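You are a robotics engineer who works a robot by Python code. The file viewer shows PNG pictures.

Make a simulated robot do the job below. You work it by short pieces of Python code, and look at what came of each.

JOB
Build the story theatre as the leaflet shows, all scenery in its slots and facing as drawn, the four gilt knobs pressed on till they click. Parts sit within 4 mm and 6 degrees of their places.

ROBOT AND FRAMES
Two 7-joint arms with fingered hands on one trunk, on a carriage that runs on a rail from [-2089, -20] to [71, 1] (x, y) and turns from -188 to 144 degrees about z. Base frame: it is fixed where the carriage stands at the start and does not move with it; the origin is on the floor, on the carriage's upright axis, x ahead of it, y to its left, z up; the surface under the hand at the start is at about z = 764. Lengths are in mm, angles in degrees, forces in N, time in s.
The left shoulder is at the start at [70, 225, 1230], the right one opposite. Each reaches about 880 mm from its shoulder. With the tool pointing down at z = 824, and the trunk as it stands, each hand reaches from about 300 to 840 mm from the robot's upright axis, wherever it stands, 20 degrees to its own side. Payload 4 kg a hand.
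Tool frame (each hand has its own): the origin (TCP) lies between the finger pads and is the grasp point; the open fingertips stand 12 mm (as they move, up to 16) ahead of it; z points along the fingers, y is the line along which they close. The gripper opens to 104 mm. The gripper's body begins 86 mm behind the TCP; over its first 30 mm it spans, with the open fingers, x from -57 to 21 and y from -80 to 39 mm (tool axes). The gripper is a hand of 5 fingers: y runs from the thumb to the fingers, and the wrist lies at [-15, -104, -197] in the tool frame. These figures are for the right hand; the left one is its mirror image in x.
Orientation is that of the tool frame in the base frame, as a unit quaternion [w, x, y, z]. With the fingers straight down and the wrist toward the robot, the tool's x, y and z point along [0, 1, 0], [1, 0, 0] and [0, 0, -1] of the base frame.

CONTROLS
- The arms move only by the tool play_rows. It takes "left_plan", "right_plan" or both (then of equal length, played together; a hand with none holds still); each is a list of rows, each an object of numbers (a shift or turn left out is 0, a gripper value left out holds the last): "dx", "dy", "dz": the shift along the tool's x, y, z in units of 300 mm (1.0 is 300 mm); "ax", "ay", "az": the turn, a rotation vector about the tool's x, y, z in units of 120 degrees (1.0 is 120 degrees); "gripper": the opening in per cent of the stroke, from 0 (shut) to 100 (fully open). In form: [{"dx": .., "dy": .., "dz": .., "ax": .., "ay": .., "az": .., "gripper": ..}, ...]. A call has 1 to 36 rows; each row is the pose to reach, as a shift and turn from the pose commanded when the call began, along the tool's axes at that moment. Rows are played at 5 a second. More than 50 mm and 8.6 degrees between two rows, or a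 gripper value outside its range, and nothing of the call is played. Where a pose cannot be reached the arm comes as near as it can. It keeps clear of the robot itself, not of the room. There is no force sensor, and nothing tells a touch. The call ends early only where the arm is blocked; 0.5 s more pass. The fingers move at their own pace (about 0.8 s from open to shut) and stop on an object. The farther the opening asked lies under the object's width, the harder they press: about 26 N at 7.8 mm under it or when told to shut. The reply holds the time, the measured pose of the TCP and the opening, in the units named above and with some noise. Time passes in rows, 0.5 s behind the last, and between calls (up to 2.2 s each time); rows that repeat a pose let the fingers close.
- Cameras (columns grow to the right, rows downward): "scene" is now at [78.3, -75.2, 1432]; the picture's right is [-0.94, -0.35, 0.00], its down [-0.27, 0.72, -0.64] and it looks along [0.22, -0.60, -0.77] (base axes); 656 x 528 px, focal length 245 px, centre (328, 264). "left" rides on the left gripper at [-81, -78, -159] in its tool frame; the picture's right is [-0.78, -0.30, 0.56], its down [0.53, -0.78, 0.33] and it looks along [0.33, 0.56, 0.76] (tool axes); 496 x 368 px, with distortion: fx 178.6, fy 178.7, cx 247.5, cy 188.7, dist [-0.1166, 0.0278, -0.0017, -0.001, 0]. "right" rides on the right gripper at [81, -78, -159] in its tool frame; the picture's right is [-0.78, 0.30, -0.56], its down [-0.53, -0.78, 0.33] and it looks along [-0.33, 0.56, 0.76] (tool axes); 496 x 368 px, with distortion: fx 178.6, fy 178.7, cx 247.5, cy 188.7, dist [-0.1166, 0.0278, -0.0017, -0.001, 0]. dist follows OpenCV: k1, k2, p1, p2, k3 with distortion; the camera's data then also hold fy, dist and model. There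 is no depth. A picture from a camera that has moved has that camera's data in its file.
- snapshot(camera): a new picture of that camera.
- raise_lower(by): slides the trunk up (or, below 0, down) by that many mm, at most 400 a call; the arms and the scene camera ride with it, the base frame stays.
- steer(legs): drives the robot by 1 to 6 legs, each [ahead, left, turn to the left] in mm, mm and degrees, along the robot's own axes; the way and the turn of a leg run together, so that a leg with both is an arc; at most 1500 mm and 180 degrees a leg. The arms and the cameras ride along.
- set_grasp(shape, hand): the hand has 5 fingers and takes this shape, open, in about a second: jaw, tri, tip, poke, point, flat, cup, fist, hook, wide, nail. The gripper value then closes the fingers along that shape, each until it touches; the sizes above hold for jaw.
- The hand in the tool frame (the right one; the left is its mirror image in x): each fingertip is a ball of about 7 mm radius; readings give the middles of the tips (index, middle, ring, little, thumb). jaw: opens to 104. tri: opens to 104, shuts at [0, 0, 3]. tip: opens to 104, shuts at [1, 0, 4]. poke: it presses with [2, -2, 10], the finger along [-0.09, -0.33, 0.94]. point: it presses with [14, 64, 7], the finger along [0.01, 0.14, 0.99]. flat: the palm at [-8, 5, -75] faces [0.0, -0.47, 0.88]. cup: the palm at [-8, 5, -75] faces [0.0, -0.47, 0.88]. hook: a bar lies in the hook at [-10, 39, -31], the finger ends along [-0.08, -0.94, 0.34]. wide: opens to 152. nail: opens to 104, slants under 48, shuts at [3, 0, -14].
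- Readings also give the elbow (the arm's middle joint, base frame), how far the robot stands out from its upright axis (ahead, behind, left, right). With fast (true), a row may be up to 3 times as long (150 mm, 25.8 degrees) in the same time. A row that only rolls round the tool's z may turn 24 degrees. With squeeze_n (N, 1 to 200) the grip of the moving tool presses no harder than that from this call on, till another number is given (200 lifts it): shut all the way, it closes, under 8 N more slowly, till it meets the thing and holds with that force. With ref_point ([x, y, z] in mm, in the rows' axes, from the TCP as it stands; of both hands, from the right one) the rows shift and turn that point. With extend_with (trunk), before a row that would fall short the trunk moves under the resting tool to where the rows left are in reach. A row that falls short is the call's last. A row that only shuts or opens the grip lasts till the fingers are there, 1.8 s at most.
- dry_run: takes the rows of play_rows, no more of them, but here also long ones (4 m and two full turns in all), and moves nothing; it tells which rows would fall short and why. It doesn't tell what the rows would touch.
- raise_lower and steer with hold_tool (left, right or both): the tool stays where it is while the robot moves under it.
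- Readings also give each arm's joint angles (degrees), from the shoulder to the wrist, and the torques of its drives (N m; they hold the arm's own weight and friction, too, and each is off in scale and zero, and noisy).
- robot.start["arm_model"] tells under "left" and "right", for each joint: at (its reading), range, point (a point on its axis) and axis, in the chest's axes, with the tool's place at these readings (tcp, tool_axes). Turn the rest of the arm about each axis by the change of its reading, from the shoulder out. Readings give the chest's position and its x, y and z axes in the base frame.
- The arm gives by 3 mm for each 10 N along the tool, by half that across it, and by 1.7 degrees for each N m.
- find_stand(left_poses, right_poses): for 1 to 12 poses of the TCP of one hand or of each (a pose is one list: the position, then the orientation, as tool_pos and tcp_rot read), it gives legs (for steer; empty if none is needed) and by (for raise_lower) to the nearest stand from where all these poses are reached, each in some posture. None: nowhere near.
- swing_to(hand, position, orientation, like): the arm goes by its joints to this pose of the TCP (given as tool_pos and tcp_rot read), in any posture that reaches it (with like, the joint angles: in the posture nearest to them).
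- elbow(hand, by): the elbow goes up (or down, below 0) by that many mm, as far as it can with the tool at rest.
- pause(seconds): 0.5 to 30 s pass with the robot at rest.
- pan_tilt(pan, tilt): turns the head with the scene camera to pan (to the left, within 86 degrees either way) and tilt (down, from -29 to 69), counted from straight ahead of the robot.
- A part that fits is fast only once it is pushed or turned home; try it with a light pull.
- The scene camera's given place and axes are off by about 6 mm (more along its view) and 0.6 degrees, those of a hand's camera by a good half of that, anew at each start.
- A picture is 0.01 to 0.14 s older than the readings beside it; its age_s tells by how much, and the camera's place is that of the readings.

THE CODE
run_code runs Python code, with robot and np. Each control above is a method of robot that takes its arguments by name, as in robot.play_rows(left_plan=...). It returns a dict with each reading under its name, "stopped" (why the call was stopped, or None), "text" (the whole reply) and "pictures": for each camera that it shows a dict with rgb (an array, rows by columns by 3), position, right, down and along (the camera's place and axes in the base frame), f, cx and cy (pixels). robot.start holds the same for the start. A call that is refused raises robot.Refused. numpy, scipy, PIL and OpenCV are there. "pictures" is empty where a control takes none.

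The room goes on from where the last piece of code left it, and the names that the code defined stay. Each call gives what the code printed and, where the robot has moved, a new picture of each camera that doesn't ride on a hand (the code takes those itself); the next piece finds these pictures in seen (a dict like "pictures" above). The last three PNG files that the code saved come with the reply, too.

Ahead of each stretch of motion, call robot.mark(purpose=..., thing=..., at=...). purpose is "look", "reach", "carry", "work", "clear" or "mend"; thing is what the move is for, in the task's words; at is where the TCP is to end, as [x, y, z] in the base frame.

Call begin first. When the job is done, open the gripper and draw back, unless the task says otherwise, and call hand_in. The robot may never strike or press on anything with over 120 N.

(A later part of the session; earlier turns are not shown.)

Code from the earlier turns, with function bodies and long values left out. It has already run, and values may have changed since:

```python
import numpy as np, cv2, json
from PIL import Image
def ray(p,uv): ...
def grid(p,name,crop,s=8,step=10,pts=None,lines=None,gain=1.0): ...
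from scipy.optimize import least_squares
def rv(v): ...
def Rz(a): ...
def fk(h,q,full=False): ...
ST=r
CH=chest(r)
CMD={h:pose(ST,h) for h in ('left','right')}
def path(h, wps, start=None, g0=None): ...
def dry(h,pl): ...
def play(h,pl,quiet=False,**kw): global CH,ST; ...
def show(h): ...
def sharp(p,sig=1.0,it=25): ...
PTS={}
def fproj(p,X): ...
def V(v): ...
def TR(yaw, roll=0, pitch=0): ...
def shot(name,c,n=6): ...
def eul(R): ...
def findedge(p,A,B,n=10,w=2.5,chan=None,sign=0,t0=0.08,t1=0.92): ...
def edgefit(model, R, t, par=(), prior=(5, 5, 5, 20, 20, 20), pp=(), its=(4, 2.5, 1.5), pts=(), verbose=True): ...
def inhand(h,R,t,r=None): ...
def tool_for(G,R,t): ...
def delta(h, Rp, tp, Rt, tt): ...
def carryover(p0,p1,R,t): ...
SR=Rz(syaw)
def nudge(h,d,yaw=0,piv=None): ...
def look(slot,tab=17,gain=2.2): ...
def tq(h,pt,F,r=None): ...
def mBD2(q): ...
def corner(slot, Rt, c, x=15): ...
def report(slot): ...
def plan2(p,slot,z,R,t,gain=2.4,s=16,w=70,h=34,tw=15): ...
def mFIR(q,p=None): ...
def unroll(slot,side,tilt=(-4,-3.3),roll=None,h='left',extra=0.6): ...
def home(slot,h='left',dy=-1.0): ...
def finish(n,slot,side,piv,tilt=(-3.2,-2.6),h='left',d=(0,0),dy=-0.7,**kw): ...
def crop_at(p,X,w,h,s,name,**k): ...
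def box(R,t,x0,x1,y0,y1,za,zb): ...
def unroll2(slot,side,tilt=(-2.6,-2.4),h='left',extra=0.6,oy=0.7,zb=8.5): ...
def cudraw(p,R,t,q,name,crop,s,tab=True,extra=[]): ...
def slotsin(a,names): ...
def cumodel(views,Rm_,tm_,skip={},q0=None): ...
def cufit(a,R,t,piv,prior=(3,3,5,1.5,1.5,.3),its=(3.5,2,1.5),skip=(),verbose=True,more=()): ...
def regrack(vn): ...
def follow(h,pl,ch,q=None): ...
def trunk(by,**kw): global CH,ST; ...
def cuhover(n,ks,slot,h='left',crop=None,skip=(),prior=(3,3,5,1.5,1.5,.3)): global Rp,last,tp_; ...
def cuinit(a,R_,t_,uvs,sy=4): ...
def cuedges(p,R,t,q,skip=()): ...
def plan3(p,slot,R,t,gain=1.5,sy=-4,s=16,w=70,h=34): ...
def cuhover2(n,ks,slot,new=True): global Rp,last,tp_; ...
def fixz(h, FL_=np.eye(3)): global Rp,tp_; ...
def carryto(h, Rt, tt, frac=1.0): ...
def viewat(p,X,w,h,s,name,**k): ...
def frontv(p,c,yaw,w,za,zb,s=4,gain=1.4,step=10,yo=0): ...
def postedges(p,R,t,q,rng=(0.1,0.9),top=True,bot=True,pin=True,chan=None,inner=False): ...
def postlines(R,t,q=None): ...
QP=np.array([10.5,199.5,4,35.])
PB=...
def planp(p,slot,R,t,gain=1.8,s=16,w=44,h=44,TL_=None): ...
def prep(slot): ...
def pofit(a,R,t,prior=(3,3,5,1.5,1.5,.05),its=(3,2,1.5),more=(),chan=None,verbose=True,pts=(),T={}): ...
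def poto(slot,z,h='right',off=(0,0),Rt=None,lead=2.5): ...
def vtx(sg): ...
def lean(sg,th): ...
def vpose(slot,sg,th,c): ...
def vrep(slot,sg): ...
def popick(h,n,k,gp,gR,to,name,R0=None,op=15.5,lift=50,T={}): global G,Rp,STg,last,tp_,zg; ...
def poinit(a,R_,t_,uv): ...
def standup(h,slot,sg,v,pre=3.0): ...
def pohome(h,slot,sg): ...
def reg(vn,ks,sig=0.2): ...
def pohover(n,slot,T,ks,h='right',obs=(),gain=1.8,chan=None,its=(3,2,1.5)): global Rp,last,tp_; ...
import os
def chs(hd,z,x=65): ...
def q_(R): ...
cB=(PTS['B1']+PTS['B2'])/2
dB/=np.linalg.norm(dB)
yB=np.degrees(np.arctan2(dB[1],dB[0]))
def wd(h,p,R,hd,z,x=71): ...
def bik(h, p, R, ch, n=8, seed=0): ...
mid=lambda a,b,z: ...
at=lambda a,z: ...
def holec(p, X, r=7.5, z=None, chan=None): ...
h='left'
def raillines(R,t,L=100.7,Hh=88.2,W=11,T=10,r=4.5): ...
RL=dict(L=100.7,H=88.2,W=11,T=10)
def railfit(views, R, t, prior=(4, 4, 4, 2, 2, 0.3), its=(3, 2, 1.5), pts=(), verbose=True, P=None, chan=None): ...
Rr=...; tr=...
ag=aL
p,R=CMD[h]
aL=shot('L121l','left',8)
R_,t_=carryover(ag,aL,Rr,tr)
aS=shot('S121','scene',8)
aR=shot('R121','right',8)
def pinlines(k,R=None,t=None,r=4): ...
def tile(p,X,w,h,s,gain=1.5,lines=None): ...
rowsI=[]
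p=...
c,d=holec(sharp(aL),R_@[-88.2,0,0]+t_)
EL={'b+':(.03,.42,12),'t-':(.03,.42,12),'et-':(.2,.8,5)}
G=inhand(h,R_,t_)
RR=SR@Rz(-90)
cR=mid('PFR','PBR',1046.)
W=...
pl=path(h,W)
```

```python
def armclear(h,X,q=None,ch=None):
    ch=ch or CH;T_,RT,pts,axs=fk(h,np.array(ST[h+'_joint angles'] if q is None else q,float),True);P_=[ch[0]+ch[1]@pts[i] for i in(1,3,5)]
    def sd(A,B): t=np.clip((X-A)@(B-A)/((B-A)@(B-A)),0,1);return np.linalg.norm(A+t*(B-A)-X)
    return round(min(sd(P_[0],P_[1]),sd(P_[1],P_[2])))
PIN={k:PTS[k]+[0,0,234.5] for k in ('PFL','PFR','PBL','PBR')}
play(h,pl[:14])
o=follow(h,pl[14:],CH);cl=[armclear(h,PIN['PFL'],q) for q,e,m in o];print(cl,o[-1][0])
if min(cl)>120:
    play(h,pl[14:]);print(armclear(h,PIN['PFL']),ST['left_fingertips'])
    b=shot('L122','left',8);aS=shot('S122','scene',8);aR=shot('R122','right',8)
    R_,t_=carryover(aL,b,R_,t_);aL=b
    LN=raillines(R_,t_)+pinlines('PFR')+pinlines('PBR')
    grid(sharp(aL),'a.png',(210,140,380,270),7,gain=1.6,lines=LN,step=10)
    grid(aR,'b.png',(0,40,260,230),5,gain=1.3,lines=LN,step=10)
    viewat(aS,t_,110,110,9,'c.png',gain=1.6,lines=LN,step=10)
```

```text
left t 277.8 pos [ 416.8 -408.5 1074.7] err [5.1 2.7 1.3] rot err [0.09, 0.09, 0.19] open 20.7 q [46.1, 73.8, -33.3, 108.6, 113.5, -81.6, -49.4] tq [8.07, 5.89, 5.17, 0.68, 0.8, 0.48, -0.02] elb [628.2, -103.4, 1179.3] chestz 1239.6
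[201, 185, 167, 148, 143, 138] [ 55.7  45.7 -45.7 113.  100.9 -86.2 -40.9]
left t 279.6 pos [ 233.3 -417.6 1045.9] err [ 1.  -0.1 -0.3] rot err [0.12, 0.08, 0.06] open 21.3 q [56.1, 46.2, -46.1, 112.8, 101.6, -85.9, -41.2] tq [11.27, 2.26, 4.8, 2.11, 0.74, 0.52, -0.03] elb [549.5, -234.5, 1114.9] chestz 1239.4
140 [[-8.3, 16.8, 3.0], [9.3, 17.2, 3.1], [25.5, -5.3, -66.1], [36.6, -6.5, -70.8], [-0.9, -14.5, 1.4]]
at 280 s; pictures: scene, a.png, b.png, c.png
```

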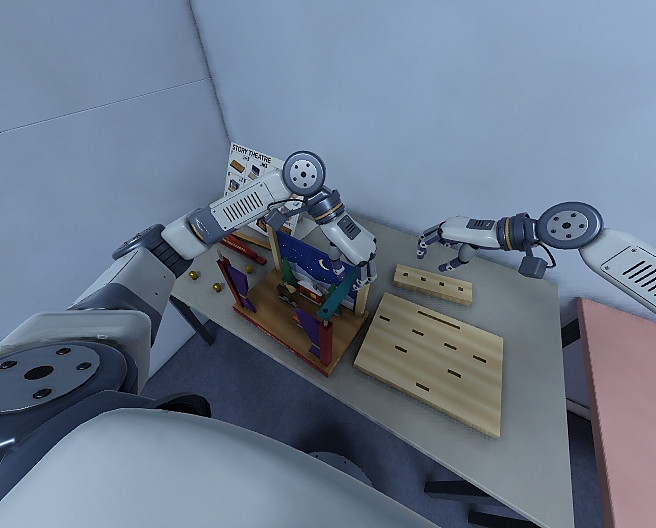

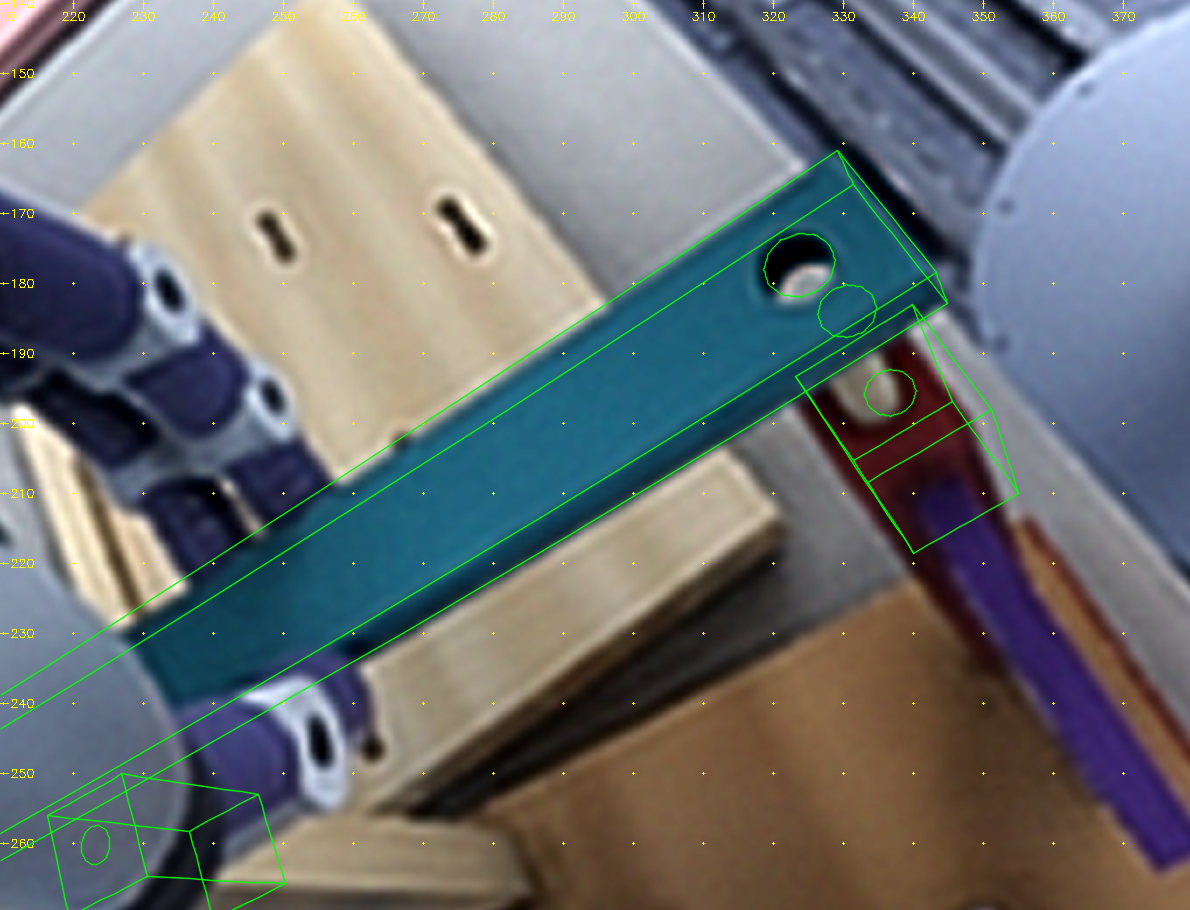

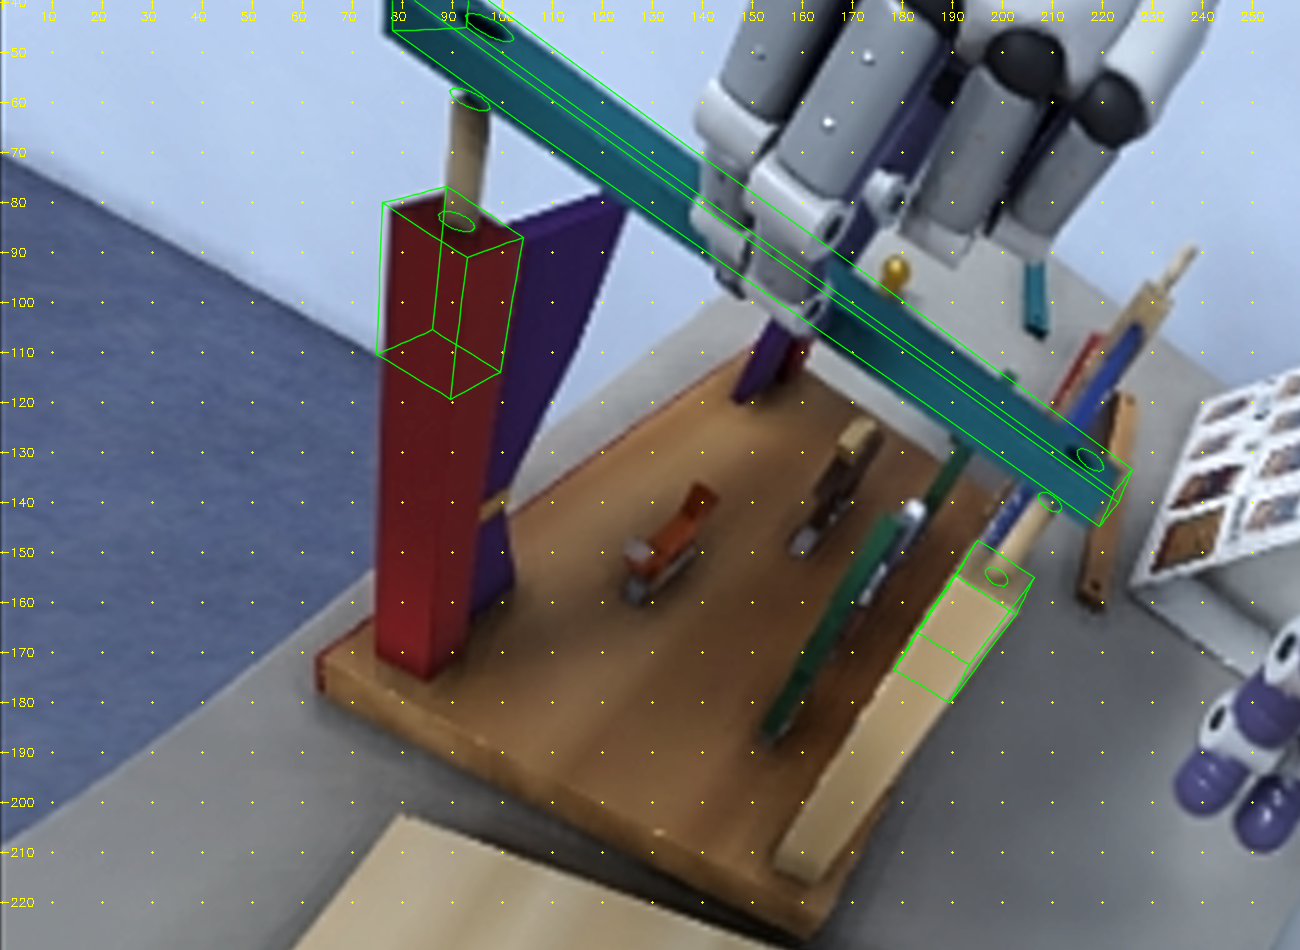

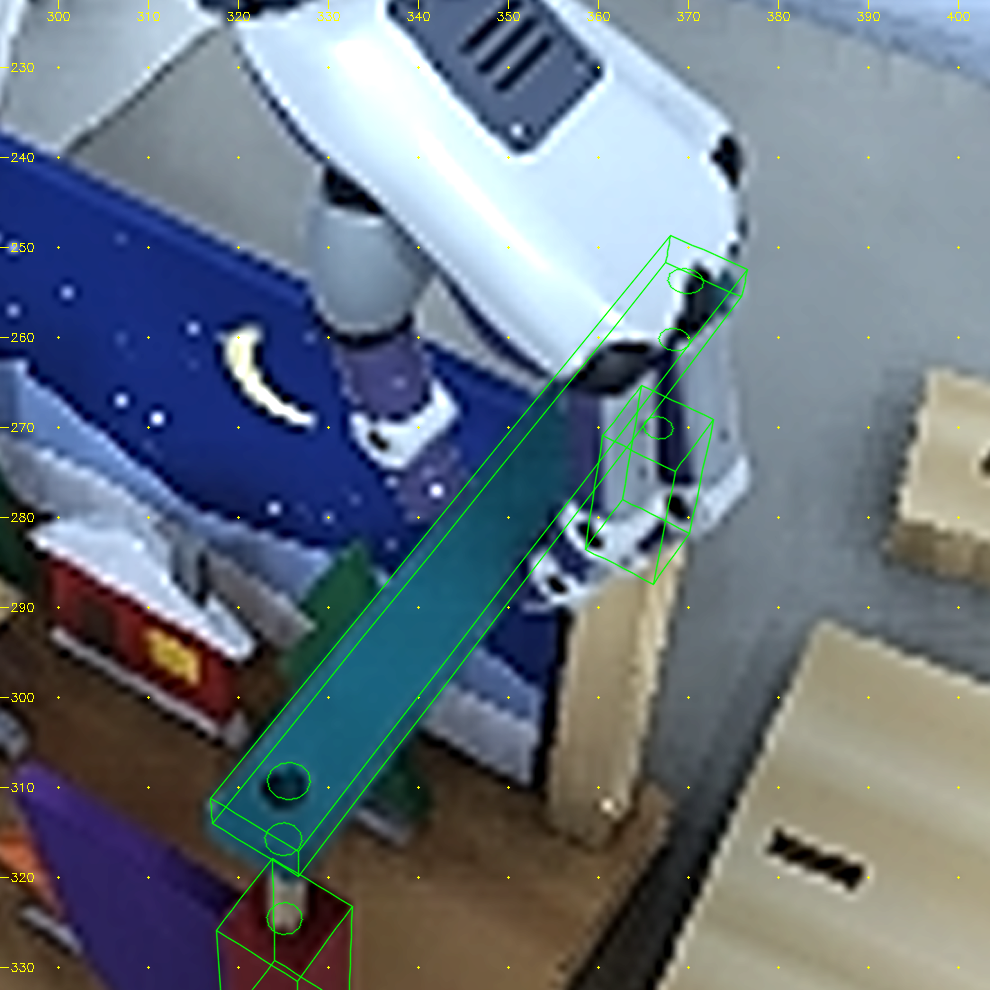

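```python
def mfit(B,C,model,its=(3,2,1.5),verbose=True,csd=(1,1,1,.2,.2,.2)):
    # B: name->[R,t,prior6]; C: name->cam; model(B)-> list of (cam name, body, A, B, kwargs)
    bn=list(B);cn=list(C);x=np.zeros(6*(len(bn)+len(cn)));pr=np.r_[np.concatenate([B[b][2] for b in bn]),np.tile(csd,len(cn))].astype(float)
    def un(x):
        Bx={b:(rv(x[6*i:6*i+3])@B[b][0],B[b][1]+x[6*i+3:6*i+6]) for i,b in enumerate(bn)};o=6*len(bn);Cx={}
        for i,c in enumerate(cn):
            d=x[o+6*i:o+6*i+6];q=dict(C[c]);M=rv(d[3:]);q['position']=np.array(q['position'])+d[:3]
            for k in('right','down','along'): q[k]=M@np.array(q[k])
            Cx[c]=q
        return Bx,Cx
    for w in its:
        Bx,Cx=un(x);E=model(Bx,Cx);F=[]
        for c,b,A,Bq,kw in E:
            A=np.array(A,float);Bq=np.array(Bq,float);R,t=Bx[b];kw=dict(kw);tag=kw.pop('tag','');wt=kw.pop('wt',1)
            e=findedge(Cx[c],R@A+t,R@Bq+t,w=min(w,kw.pop('w',9)),**kw)
            if e: F.append((c,b,np.array([A+(Bq-A)*a[0] for a in e]),np.array([a[1] for a in e]),np.array([a[2] for a in e]),tag,wt))
        def f(x,det=False):
            Bx,Cx=un(x);r=[((fproj(Cx[c],X@Bx[b][0].T+Bx[b][1])-U)*N).sum(1)*(1 if det else wt) for c,b,X,U,N,tag,wt in F]
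            return r if det else np.r_[np.concatenate(r),0.35*x/pr]
        s=least_squares(f,x,loss='soft_l1',f_scale=0.3);x=s.x
    Bx,Cx=un(x)
    if verbose:
        D={}
        for (c,b,X,U,N,tag,wt),r in zip(F,f(x,True)): D.setdefault(c+':'+b+':'+tag,[]).extend(r)
        print('; '.join('%s %d %.2f/%.2f'%(k,len(v),np.median(v),np.std(v)) for k,v in D.items()))
        print('cams',{c:np.round(x[6*len(bn)+6*i:][:6],2).tolist() for i,c in enumerate(cn)})
    return Bx,Cx
def e_bar(c,b,D,P):
    L,W,T=P['L'],P['W'],P['T']
    E={'t+':((-L,W,0),(L,W,0)),'t-':((-L,-W,0),(L,-W,0)),'b+':((-L,W,-T),(L,W,-T)),'b-':((-L,-W,-T),(L,-W,-T)),
       'et-':((-L,-W,0),(-L,W,0)),'et+':((L,-W,0),(L,W,0)),'eb-':((-L,-W,-T),(-L,W,-T)),'eb+':((L,-W,-T),(L,W,-T)),
       'v--':((-L,-W,-T),(-L,-W,0)),'v-+':((-L,W,-T),(-L,W,0)),'v+-':((L,-W,-T),(L,-W,0)),'v++':((L,W,-T),(L,W,0))}
    return [(c,b,*E[k.rstrip('1234')],dict(n=v[2],t0=v[0],t1=v[1],tag=k,chan=(v[3] if len(v)>3 else None))) for k,v in D.items()]
def e_circ(c,b,X,r,angs=range(0,360,30),w=1.5,tag='hole'):
    o=[]
    for a in np.radians(list(angs)):
        P_=np.array(X,float)+r*np.array([np.cos(a),np.sin(a),0]);d=np.array([-np.sin(a),np.cos(a),0])
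        o.append((c,b,P_-d,P_+d,dict(n=1,t0=.5,t1=.5,w=w,tag=tag)))
    return o
def e_pin(c,b,Bx,Cx,z0_=4,z1_=28,r=4,n=6,sides=(1,-1)):
    # body frame: origin at the middle of the post's top
    R,t=Bx[b];v=R.T@(np.array(Cx[c]['position'])-t);u=np.array([-v[1],v[0],0]);u/=np.linalg.norm(u)
    return [(c,b,s*r*u+[0,0,z0_],s*r*u+[0,0,z1_],dict(n=n,t0=0,t1=1,tag='pin%+d'%s,w=2)) for s in sides]
def e_post(c,b,Bx,Cx,D,hw=10.9):
    R,t=Bx[b];v=R.T@(np.array(Cx[c]['position'])-t);X,Y=np.sign(v[0])*hw,np.sign(v[1])*hw
    E=dict(near=((X,Y,0),(X,Y,-200)),back=((X,-Y,0),(X,-Y,-200)),far=((-X,Y,0),(-X,Y,-200)),tb=((X,-Y,0),(-X,-Y,0)),tx=((-X,Y,0),(-X,-Y,0)),tn=((X,Y,0),(-X,Y,0)),ts=((X,Y,0),(X,-Y,0)))
    return [(c,b,*E[k],dict(n=v[2],t0=v[0],t1=v[1],tag=k)) for k,v in D.items()]
TOP={k:PTS[k]+[0,0,199.5] for k in PIN}
def bodies(R,t,ks,pr=(3,3,3,2,2,2)):
    B={'bar':[R,t,pr]}
    for k in ks: B[k]=[SR,TOP[k],(.3,.3,1,1.2,1.2,.4)]
    return B
def holes(Bx,ks,P,zb=True):
    R,t=Bx['bar'];print('bar eul',eul(SR.T@R),'centre',t);o=[]
    for s,k in zip((-1,1),ks):
        X=R@[s*P['H'],0,-P['T']]+t;tip=Bx[k][0]@[0,0,35]+Bx[k][1];o.append(SR.T@(X-tip));print(k,'hole bottom - pin tip',o[-1],' top of post - nominal',SR.T@(Bx[k][1]-PTS[k]-[0,0,199.5]))
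    return o
def ovl(Bx,ks,P):
    o=raillines(*Bx['bar'],L=P['L'],Hh=P['H'],W=P['W'],T=P['T'],r=4.6)
    for k in ks: o+=pinlines(k,Bx[k][0],Bx[k][1]-Bx[k][0]@[0,0,199.5])
    return o
def modelR(Bx,Cx):
    m=e_bar('L','bar',{'b+':(.03,.42,10),'t-':(.03,.42,10),'et-':(.2,.8,4)},RL)+e_circ('L','bar',(-88.2,0,0),4.7)
    m+=e_pin('L','PFR',Bx,Cx,1,7,n=3)+e_post('L','PFR',Bx,Cx,dict(back=(.02,.4,6),ts=(.1,.9,4)))
    m+=e_bar('R','bar',{'b-1':(.02,.3,8),'b-2':(.62,.97,8),'t+1':(.08,.28,6),'t+2':(.65,.97,8),'et+':(.2,.8,3),'v--':(.2,.8,3),'v+-':(.2,.8,3)},RL)+e_circ('R','bar',(88.2,0,0),4.6,w=1)+e_circ('R','bar',(-88.2,0,0),4.6,w=1)
    m+=e_pin('R','PFR',Bx,Cx,6,28)+e_pin('R','PBR',Bx,Cx,8,26)+e_post('R','PFR',Bx,Cx,dict(far=(.03,.4,6),tb=(.1,.9,0),tx=(.1,.9,0)))+e_post('R','PBR',Bx,Cx,dict(back=(.03,.4,6),far=(.03,.4,6)))
    m+=e_bar('S','bar',{'t+':(.03,.4,8),'b-':(.03,.38,8),'eb-':(.1,.5,3)},RL)+e_circ('S','bar',(-88.2,0,0),4.6,w=1)+e_pin('S','PFR',Bx,Cx,2,14,n=4)
    return [e for e in m if e[4]['n']]
ks=('PFR','PBR');Cs={'L':sharp(aL),'R':aR,'S':aS}
Bx,Cx=mfit(bodies(R_,t_,ks),Cs,modelR);holes(Bx,ks,RL)
def show3(Bx,Cx,ks,P,s=10):
    LN=ovl(Bx,ks,P);ims=[]
    for k in ks: ims.append(np.hstack([tile(Cx[c],TOP[k]+[0,0,30],42,50,s,1.5,LN) for c in Cx]))
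    Image.fromarray(np.vstack(ims)).save('a.png');os.remove('t.png')
show3(Bx,Cx,ks,RL)
```

```text
L:bar:b+ 10 -0.07/0.08; L:bar:t- 10 0.08/0.09; L:bar:et- 4 0.39/0.07; L:bar:hole 12 -0.20/0.25; L:PFR:pin+1 3 -0.22/0.09; L:PFR:pin-1 3 -0.05/0.12; L:PFR:back 6 -0.10/0.10; L:PFR:ts 4 -0.39/0.61; R:bar:b-1 8 -0.39/0.08; R:bar:b-2 8 -0.30/0.23; R:bar:t+1 6 -0.11/0.04; R:bar:t+2 7 0.02/0.65; R:bar:et+ 3 -0.16/0.03; R:bar:v-- 3 -0.25/0.07; R:bar:v+- 3 0.06/0.11; R:bar:hole 23 0.41/0.45; R:PFR:pin+1 6 0.12/0.58; R:PFR:pin-1 6 -0.12/0.25; R:PBR:pin+1 6 1.07/0.27; R:PBR:pin-1 6 -0.27/0.02; R:PFR:far 6 -0.07/0.08; R:PBR:back 6 0.11/0.03; R:PBR:far 6 -0.06/0.10; S:bar:t+ 8 0.08/0.34; S:bar:b- 8 -0.18/0.22; S:bar:eb- 3 0.31/0.31; S:bar:hole 12 0.14/0.13; S:PFR:pin+1 4 -0.09/0.23; S:PFR:pin-1 4 -0.08/0.01
cams {'L': [-0.07, 1.57, 0.03, 0.13, 0.03, -0.08], 'R': [-0.57, -0.58, 1.45, 0.11, -0.13, -0.05], 'S': [0.1, -0.34, 0.01, -0.08, -0.09, 0.0]}
bar eul [-89.7   1.8   0.8] centre [ 232.1 -418.2 1046.3]
PFR hole bottom - pin tip [ 0.2  0.2 11.1]  top of post - nominal [ 0.3 -1.1 -0.1]
PBR hole bottom - pin tip [ 1.8 -1.1  8.5]  top of post - nominal [ 0.1  0.4 -0. ]
at 280 s; pictures: a.png
```

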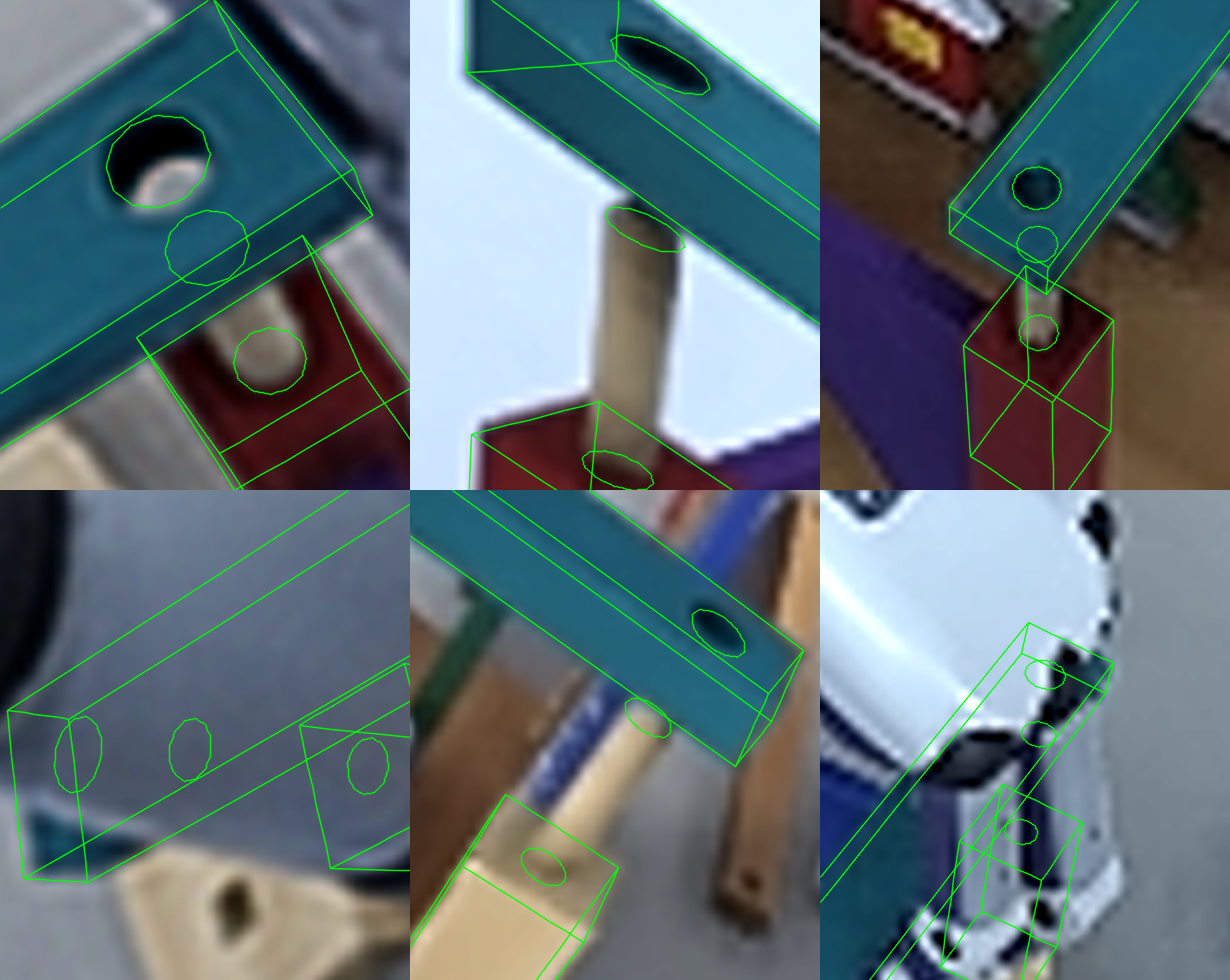

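```python
def aim(Bx,ks,P,gap,tilt=0):
    # bar pose with both holes over the pin tips, underside gap above them; tilt>0 lowers the -x end
    A,B=[Bx[k][0]@[0,0,35]+Bx[k][1] for k in ks];u=B-A;u[2]=0;R=Rz(np.degrees(np.arctan2(u[1],u[0])))@rv([0,-tilt,0])
    return R,(A+B)/2+[0,0,gap]+R@[0,0,P['T']]
def barstep(n,ks,P,model,pr=(2,2,2,1.5,1.5,1.5),cams='LRS',its=(3,2,1.5),postpr=None):
    global Bx,Cx,aL,Cs
    Cs={}
    for c in cams:
        nm={'L':'left','R':'right','S':'scene'}[c];p=shot(c+n,nm,8);Cs[c]=sharp(p) if c=='L' else p
    R_,t_=carryover(Cx['L'],Cs['L'],*Bx['bar']);B=bodies(R_,t_,ks,pr)
    if postpr:
        for k in ks: B[k][2]=postpr
    Bx,Cx=mfit(B,Cs,model,its=its);o=holes(Bx,ks,P);show3(Bx,Cx,ks,P);return o
w=delta(h,*Bx['bar'],*aim(Bx,ks,RL,2.5));print(w[0]-CMD[h][0])
play(h,path(h,[(*w,None,4)]));print(ST['left_fingertips'])
o=barstep('123',ks,RL,modelR)
```

```text
[-0.6  0.6 -7.4]
left t 280.3 pos [ 236.3 -417.5 1041.2] err [ 4.6 -0.6  2.3] rot err [-0.25, 0.22, 0.19] open 21.3 q [54.0, 47.1, -45.2, 113.2, 101.7, -83.9, -43.7] tq [11.07, 2.09, 4.89, 2.56, 0.76, 0.56, -0.03] elb [555.5, -228.9, 1109.2] chestz 1239.4
[[-8.3, 16.8, 3.0], [9.3, 17.2, 3.1], [25.5, -5.3, -66.1], [36.6, -6.5, -70.8], [-0.9, -14.5, 1.4]]
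L:bar:b+ 10 -0.00/0.19; L:bar:t- 10 0.08/0.08; L:bar:et- 1 0.24/0.00; L:bar:hole 11 0.02/0.59; L:PFR:pin+1 3 -0.32/0.07; L:PFR:pin-1 3 0.03/0.07; L:PFR:back 6 -0.12/0.11; L:PFR:ts 4 -0.48/0.87; R:bar:b-1 7 -0.25/0.09; R:bar:b-2 8 -0.26/0.17; R:bar:t+1 6 -0.15/0.02; R:bar:t+2 8 -0.07/0.64; R:bar:et+ 3 0.00/0.07; R:bar:v-- 3 -0.04/0.07; R:bar:v+- 3 0.03/0.10; R:bar:hole 22 0.39/0.44; R:PFR:pin+1 5 0.17/0.06; R:PFR:pin-1 6 -0.20/0.11; R:PBR:pin+1 6 1.03/0.32; R:PBR:pin-1 6 -0.31/0.04; R:PFR:far 6 -0.06/0.07; R:PBR:back 6 0.11/0.03; R:PBR:far 6 -0.01/0.10; S:bar:t+ 8 -0.02/0.08; S:bar:b- 8 -0.13/0.70; S:bar:eb- 3 0.29/1.32; S:bar:hole 12 0.04/0.15; S:PFR:pin+1 4 -0.10/0.02; S:PFR:pin-1 4 -0.01/0.02
cams {'L': [0.36, 1.61, 0.07, 0.06, 0.01, -0.1], 'R': [-0.52, -0.7, 0.57, 0.11, -0.09, -0.09], 'S': [-0.04, -0.1, -0.04, -0.02, -0.03, 0.03]}
bar eul [-90.1   1.   -0.3] centre [ 231.8 -418.8 1039.2]
PFR hole bottom - pin tip [ 0.6 -0.2  2.2]  top of post - nominal [ 0.2 -1.5 -0.1]
PBR hole bottom - pin tip [ 0.7 -1.5  3.2]  top of post - nominal [0.1 0.  0. ]
at 280 s; pictures: scene, a.png
```

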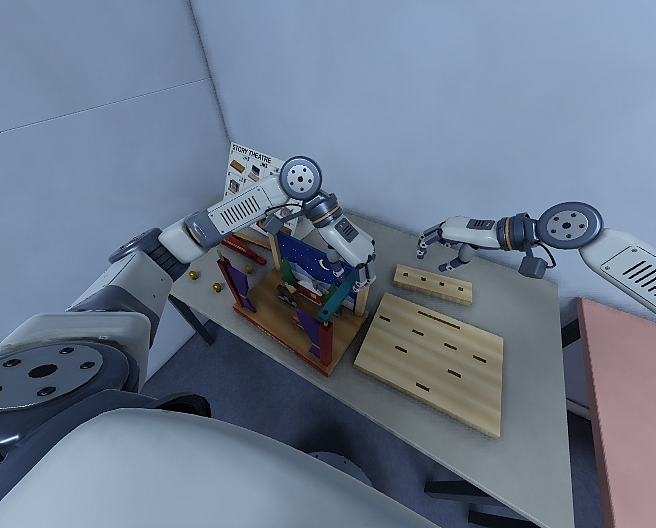

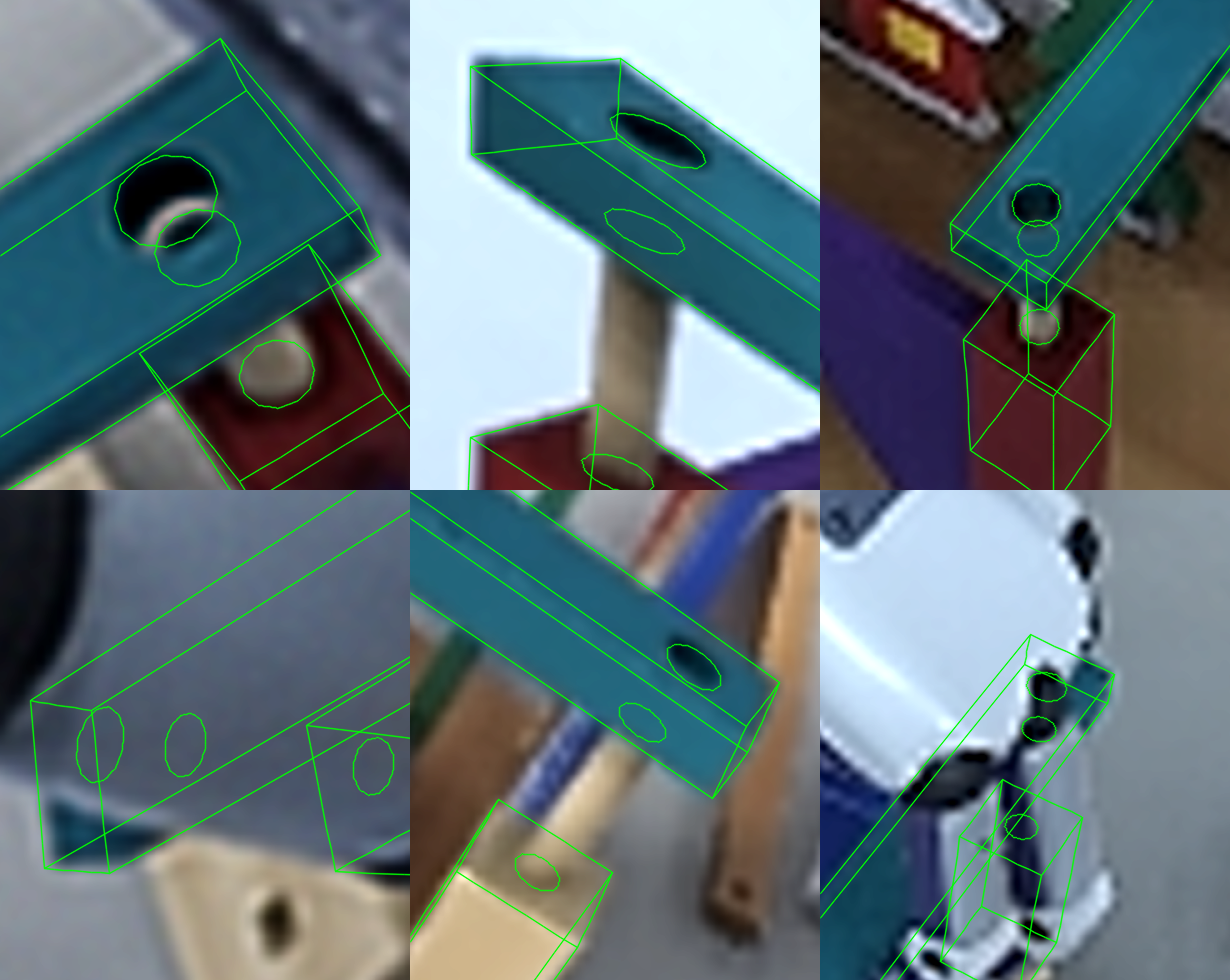

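```python
play(h,path(h,[(*nudge(h,(-0.6,0.6,-2)),None,3),(*nudge(h,(-0.6,0.6,-9)),None,2.5)]));print(ST['left_fingertips'])
def modelR2(Bx,Cx):
    m=e_bar('L','bar',{'b+':(.03,.42,10),'t-':(.03,.42,10),'et-':(.2,.8,4)},RL)+e_circ('L','bar',(-88.2,0,0),4.7)
    m+=e_post('L','PFR',Bx,Cx,dict(back=(.02,.4,6)))
    m+=e_bar('R','bar',{'b-1':(.12,.3,8),'b-2':(.62,.88,8),'t+1':(.08,.28,6),'t+2':(.65,.97,8),'et+':(.2,.8,3),'v--':(.2,.8,3),'v+-':(.2,.8,3)},RL)
    m+=e_pin('R','PFR',Bx,Cx,6,17)+e_pin('R','PBR',Bx,Cx,6,14,sides=(-1,))+e_post('R','PFR',Bx,Cx,dict(far=(.03,.4,6)))+e_post('R','PBR',Bx,Cx,dict(back=(.03,.4,6),far=(.03,.4,6)))
    m+=e_bar('S','bar',{'t+':(.03,.4,8),'b-':(.1,.38,8)},RL)+e_circ('S','bar',(-88.2,0,0),4.6,w=1)
    return m
o=barstep('124',ks,RL,modelR2,pr=(3,3,3,2,2,2))
```

```text
left t 281.5 pos [ 233.2 -418.4 1030.6] err [ 2.1 -2.2  0.7] rot err [-0.25, 0.22, 0.03] open 20.7 q [52.9, 47.1, -45.7, 113.0, 100.8, -83.2, -44.5] tq [10.8, 2.53, 4.66, 2.21, 0.55, 0.53, -0.04] elb [555.4, -224.6, 1105.1] chestz 1239.4
[[-8.2, 17.5, 3.6], [9.3, 17.2, 3.1], [25.5, -5.3, -66.1], [36.6, -6.5, -70.8], [0.1, -14.9, 2.1]]
L:bar:b+ 10 -0.01/0.13; L:bar:t- 10 -0.01/0.09; L:bar:et- 4 0.45/0.49; L:bar:hole 8 0.65/0.68; L:PFR:back 6 -0.04/0.14; R:bar:b-1 8 -0.02/0.12; R:bar:b-2 8 0.02/0.10; R:bar:t+1 6 -0.04/0.02; R:bar:t+2 8 0.05/0.59; R:bar:et+ 3 0.04/0.12; R:bar:v-- 3 -0.00/0.17; R:bar:v+- 2 -0.50/0.62; R:PFR:pin+1 6 0.41/0.70; R:PFR:pin-1 5 -0.41/0.15; R:PBR:pin-1 6 -0.05/0.02; R:PFR:far 6 -0.09/0.07; R:PBR:back 6 0.01/0.04; R:PBR:far 6 -0.07/0.11; S:bar:t+ 8 -0.08/0.07; S:bar:b- 8 -0.00/0.66; S:bar:hole 8 0.61/0.50
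cams {'L': [0.54, 0.01, -0.46, 0.02, -0.06, -0.03], 'R': [0.05, 0.06, 0.64, -0.03, -0.26, -0.02], 'S': [0.13, 0.29, 0.04, 0.06, -0.04, 0.09]}
bar eul [-90.2   2.6  -1.3] centre [ 231.3 -418.9 1029.2]
PFR hole bottom - pin tip [ 3.5  1.9 -9.3]  top of post - nominal [-2.6 -3.8  0. ]
PBR hole bottom - pin tip [ 0.5 -1.5 -5.3]  top of post - nominal [-0.1 -0.  -0. ]
at 282 s; pictures: scene, a.png
```

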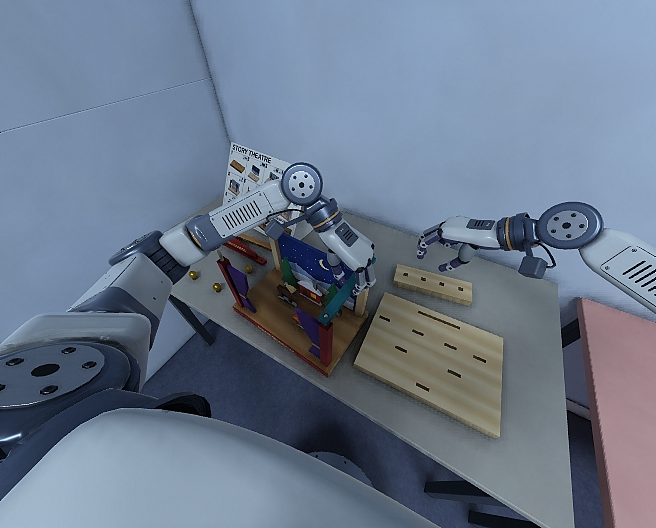

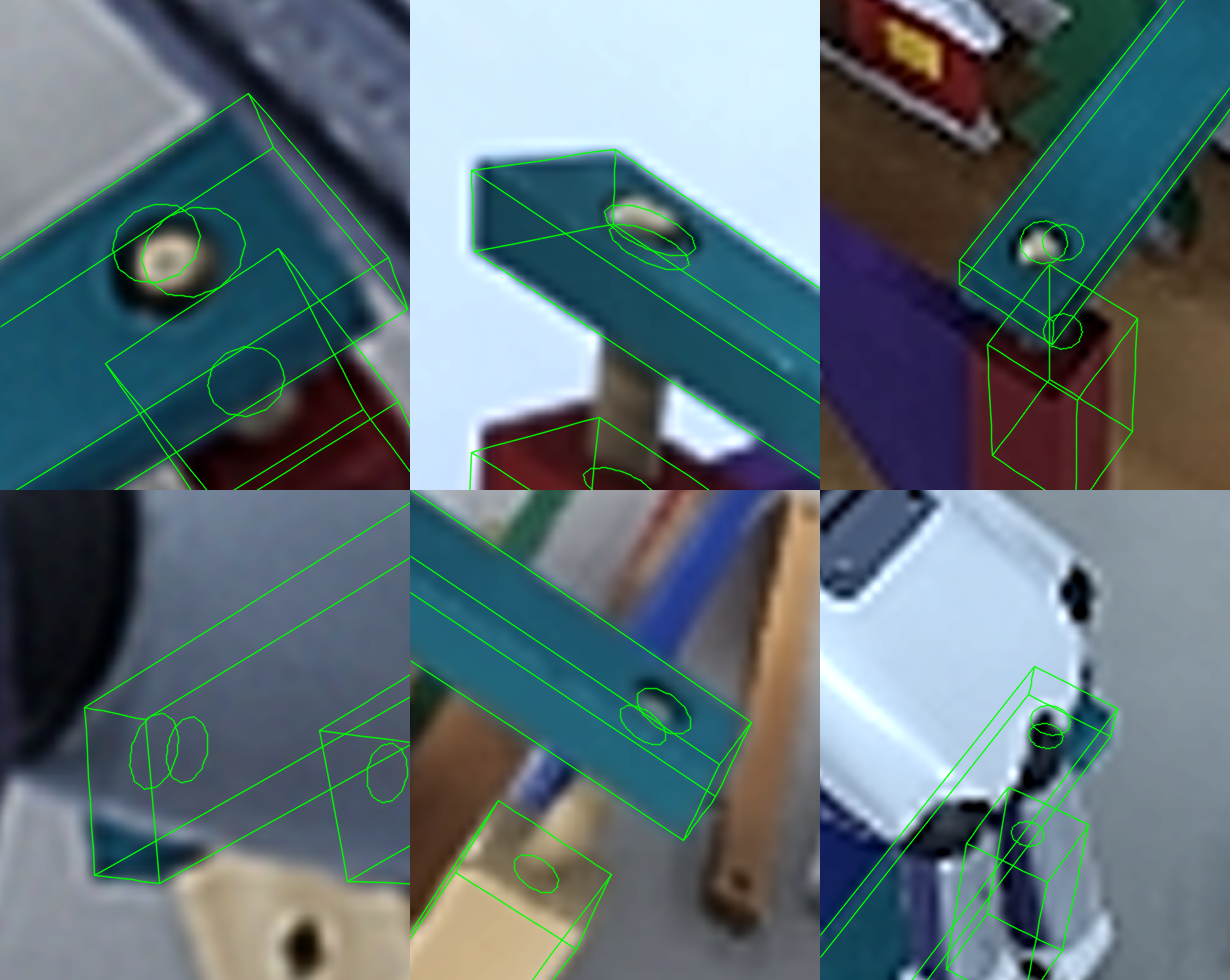

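```python
play(h,path(h,[(*nudge(h,(0,0,-21)),None,7),(*nudge(h,(0,0,-28.8)),None,4)]));print(ST['left_fingertips'])
aR=shot('R125','right',8);aS=shot('S125','scene',8);aL=shot('L125','left',8)
LN=raillines(RR,mid('PFR','PBR',1001.5))
grid(aR,'a.png',(60,40,240,190),7,gain=1.4,lines=LN,step=0)
viewat(aS,mid('PFR','PBR',1001.5),90,100,9,'b.png',gain=1.6,lines=LN,step=0)
```

```text
left t 282.8 pos [ 232.8 -418.  1005.4] err [ 1.7 -1.8  4.3] rot err [-0.49, 0.31, 0.04] open 20.8 q [49.9, 47.3, -46.5, 112.6, 98.8, -81.1, -47.0] tq [9.11, 2.05, 3.08, 1.92, -0.1, 0.06, -0.03] elb [552.6, -215.2, 1093.4] chestz 1239.0
[[-8.5, 17.7, 4.1], [9.3, 17.2, 3.1], [25.5, -5.3, -66.1], [36.6, -6.5, -70.8], [0.1, -14.9, 2.1]]
at 283 s; pictures: scene, a.png, b.png
```

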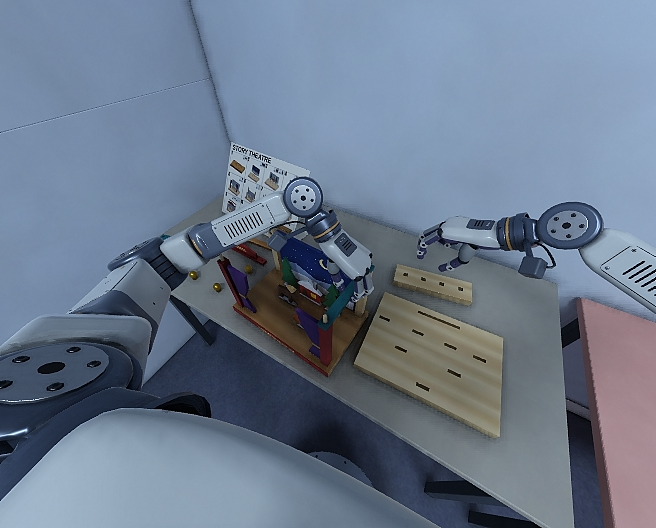

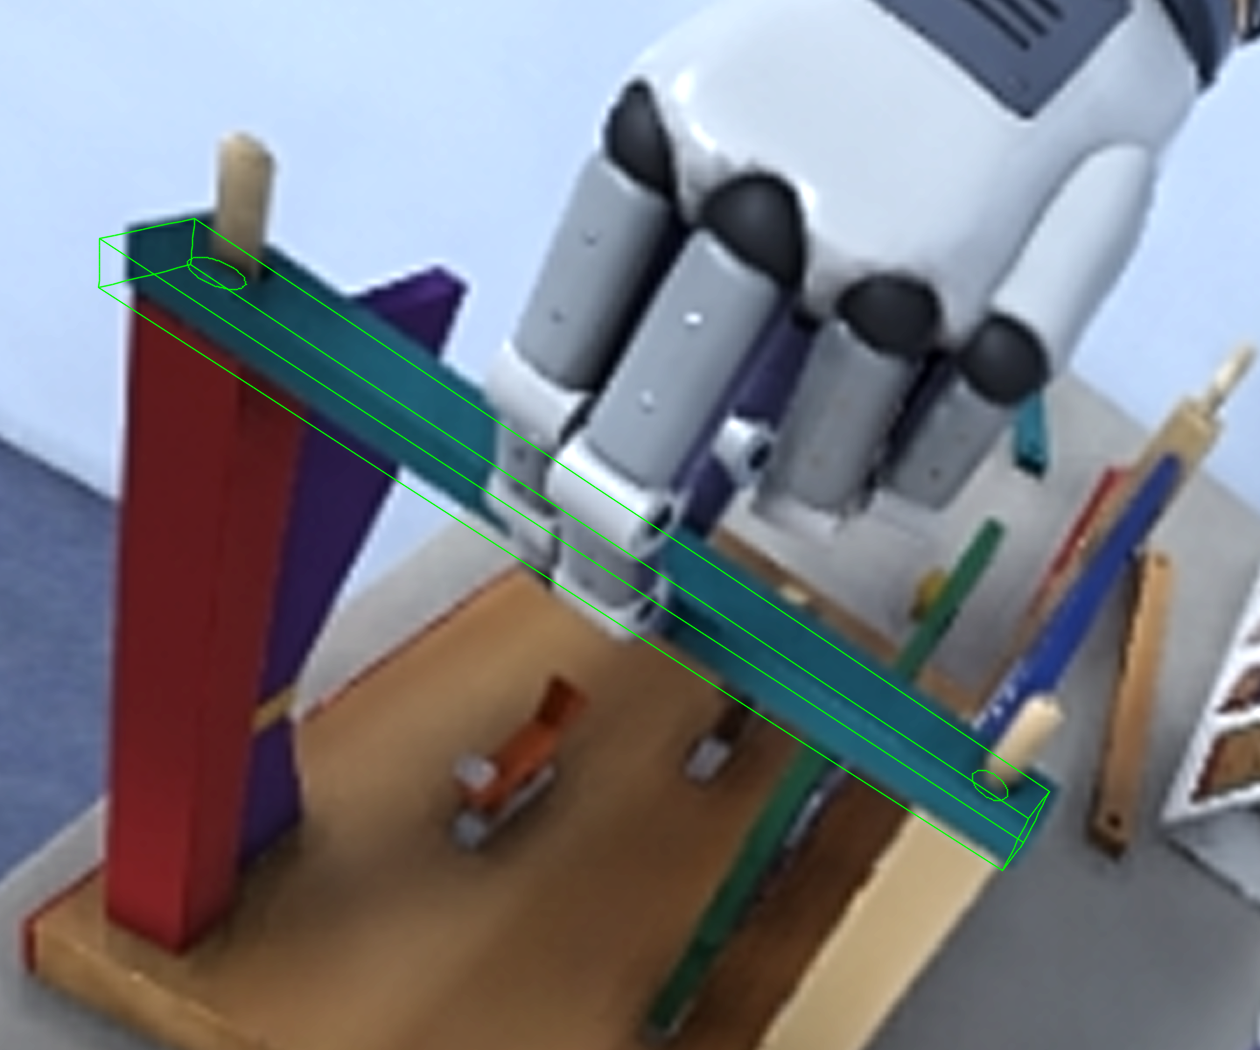

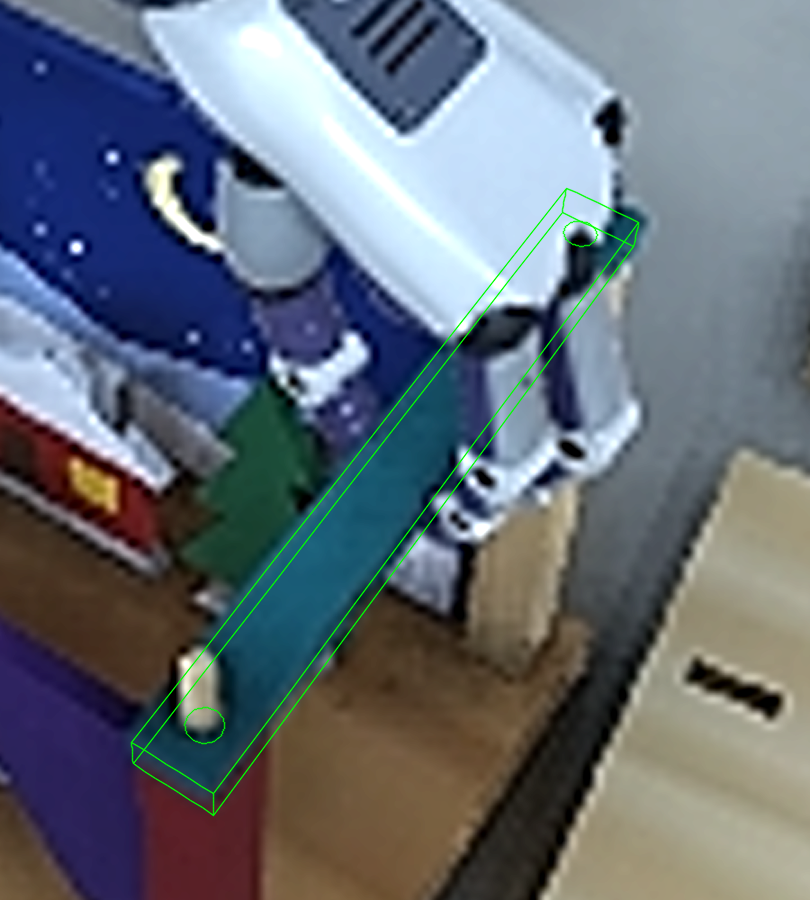

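```python
RL=dict(L=99.6,H=88.0,W=11,T=12)
obs=[]
for n in ('L93','L94','L95','L96','L30','L32','L101','L103','L99','L105','R118'):
    p=V(n);p=sharp(p) if n[0]=='L' else p
    try:
        c,d=holec(p,np.array([904,-479,775.]));print(n,c,round(d,1))
    except Exception as e: print(n,e)
p,R=CMD[h];gB=cB-78*dB;gB[2]=778;RB=TR(yB,20,2)
pl=path(h,[(p+[0,0,30],R,36,30),(p+[25,0,75],R,36,35),((520,-430,1085),TR(-50,6,2),36,42),((720,-455,1065),TR(-12,14,2),38,42),(gB+[-8,0,222],RB,38,42)])
o=follow(h,pl,CH);print(len(pl),[round(m) for q,e,m in o],[min(armclear(h,PIN[k],q) for k in PIN) for q,e,m in o],o[-1][0]);print(dry(h,pl))
ch2=(CH[0]-[0,0,150],CH[1]);pl2=path(h,[(gB,RB,38,20)],start=(gB+[-8,0,72],RB));o2=follow(h,pl2,ch2,o[-1][0]);print([(q,round(e,1)) for q,e,m in o2]);print([armclear(h,PIN['PFL'],q,ch2) for q,e,m in o2],[ch2[0]+ch2[1]@fk(h,q,True)[2][3] for q,e,m in o2])
```

```text
L93 [ 904.6 -478.7  775. ] 9.3
L94 [ 905.2 -479.1  775. ] 9.1
L95 [ 905.6 -479.3  775. ] 9.7
L96 [ 903.8 -478.8  775. ] 10.0
L30 [ 902.9 -479.   775. ] 10.0
L32 [ 904.1 -479.   775. ] 10.5
L101 [ 904.8 -476.2  775. ] 6.6
L103 [ 900.4 -476.7  775. ] 7.5
L99 [ 918.4 -478.   775. ] 7.8
L105 [ 905.5 -480.7  775. ] 7.3
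R118 [ 898.1 -478.   775. ] 8.5
20 [31, 29, 27, 29, 31, 31, 33, 34, 37, 39, 42, 45, 49, 53, 55, 59, 63, 61, 54, 40] [137, 144, 153, 172, 191, 208, 222, 235, 246, 255, 259, 263, 268, 272, 277, 275, 272, 265, 253, 235] [ 53.3  66.5 -31.5  42.5  62.5 -52.1 -29.5]
every row is in reach
left fingertips at the last pose, as now bent (base frame): [[906.0, -496.0, 993.0], [922.0, -491.0, 1000.0], [908.0, -470.0, 1070.0], [917.0, -466.0, 1078.0], [905.0, -463.0, 997.0]]
[(array([ 52.1,  65.4, -31.4,  40.5,  63.2, -50. , -30.7]), 0.0), (array([ 51.4,  64.1, -31.2,  38. ,  64. , -47.9, -32.4]), 0.0), (array([ 51. ,  62.6, -31. ,  35. ,  64.7, -45.8, -34.6]), 0.0), (array([ 51.2,  60.8, -30.7,  31.3,  65.6, -43.7, -37.5]), 0.0)]
[182, 180, 178, 174] [array([ 612.4, -145.4, 1010.1]), array([ 609.4, -149.9, 1004.1]), array([ 605.7, -156. ,  998.3]), array([ 601.1, -164. ,  993. ])]
at 283 s; pictures: scene
```

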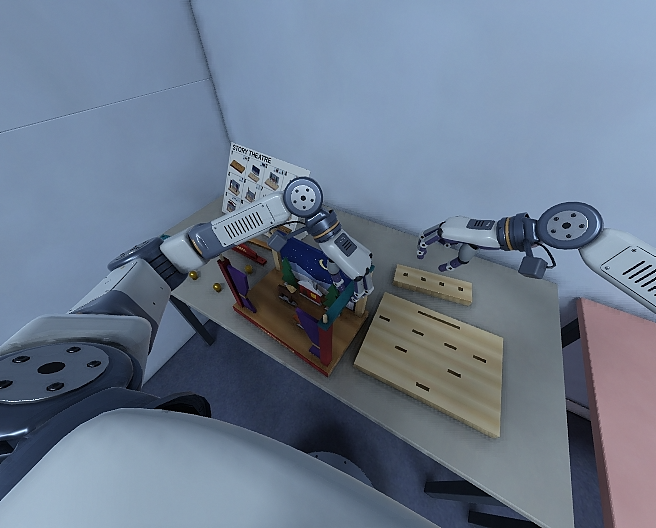

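```python
robot.mark(purpose="clear",thing="side rail",at=[float(x) for x in p+[25,0,75]])
play(h,path(h,[(p+[0,0,2],R,34)]))
robot.mark(purpose="reach",thing="second side rail",at=[float(x) for x in gB])
pl=path(h,[(p+[0,0,30],R,36,30),(p+[25,0,75],R,36,35),((520,-430,1085),TR(-50,6,2),36,42),((720,-455,1065),TR(-12,14,2),38,42),(gB+[-8,0,215],RB,38,42)])
play(h,pl)
shot('R126','right',8);shot('S126','scene',8)
trunk(-150);show('left')
aL=shot('L127','left',8);aS=shot('S127','scene',8);shot('R127','right',8)
RBm=Rz(yB);tB=np.array([990.,-456,775.5])
rl=lambda R,t,P=RL:raillines(R,t,L=P['L'],Hh=P['H'],W=P['W'],T=P['T'],r=4.6)
grid(sharp(aL),'a.png',(180,140,380,290),6,gain=1.6,lines=rl(RBm,tB),step=10)
viewat(V('S126'),mid('PFR','PBR',1001.5),90,100,9,'b.png',gain=1.6,lines=rl(RR,mid('PFR','PBR',1003.5)),step=0)
```

```text
left t 283.7 pos [ 233.3 -418.8 1003.5] err [ 2.2 -2.6  0.4] rot err [-0.35, -0.02, 0.03] open 33.6 q [49.9, 47.3, -46.6, 112.4, 98.8, -81.2, -47.1] tq [10.77, 2.1, 4.75, 2.6, 0.67, 0.5, 0.02] elb [554.2, -219.7, 1094.5] chestz 1239.0
left t 288.2 pos [ 911.8 -476.9  989.9] err [ 5.5 -0.8 -3.1] rot err [-0.0, 0.27, 0.09] open 39.6 q [54.2, 65.6, -33.2, 39.3, 64.3, -50.4, -31.6] tq [9.8, 7.64, 2.96, 3.97, -0.07, 0.72, 0.05] elb [612.6, -147.5, 1168.5] chestz 1241.5
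left [  -1.6    0.7 -148.3]
right [   0.3   -0.1 -147.7]
None [65.3, 2.3, 1091.0]
left t 290.7 pos [ 910.2 -476.2  841.6] err [ 3.9 -0.1 -3.1] rot err [0.05, 0.05, -0.03] open 39.6 q [55.1, 66.0, -35.4, 39.5, 65.2, -50.0, -31.1] tq [9.53, 6.78, 3.12, 3.28, 0.06, 0.74, 0.01] elb [615.4, -146.9, 1017.3] chestz 1091.0
at 291 s; pictures: scene, a.png, b.png
```

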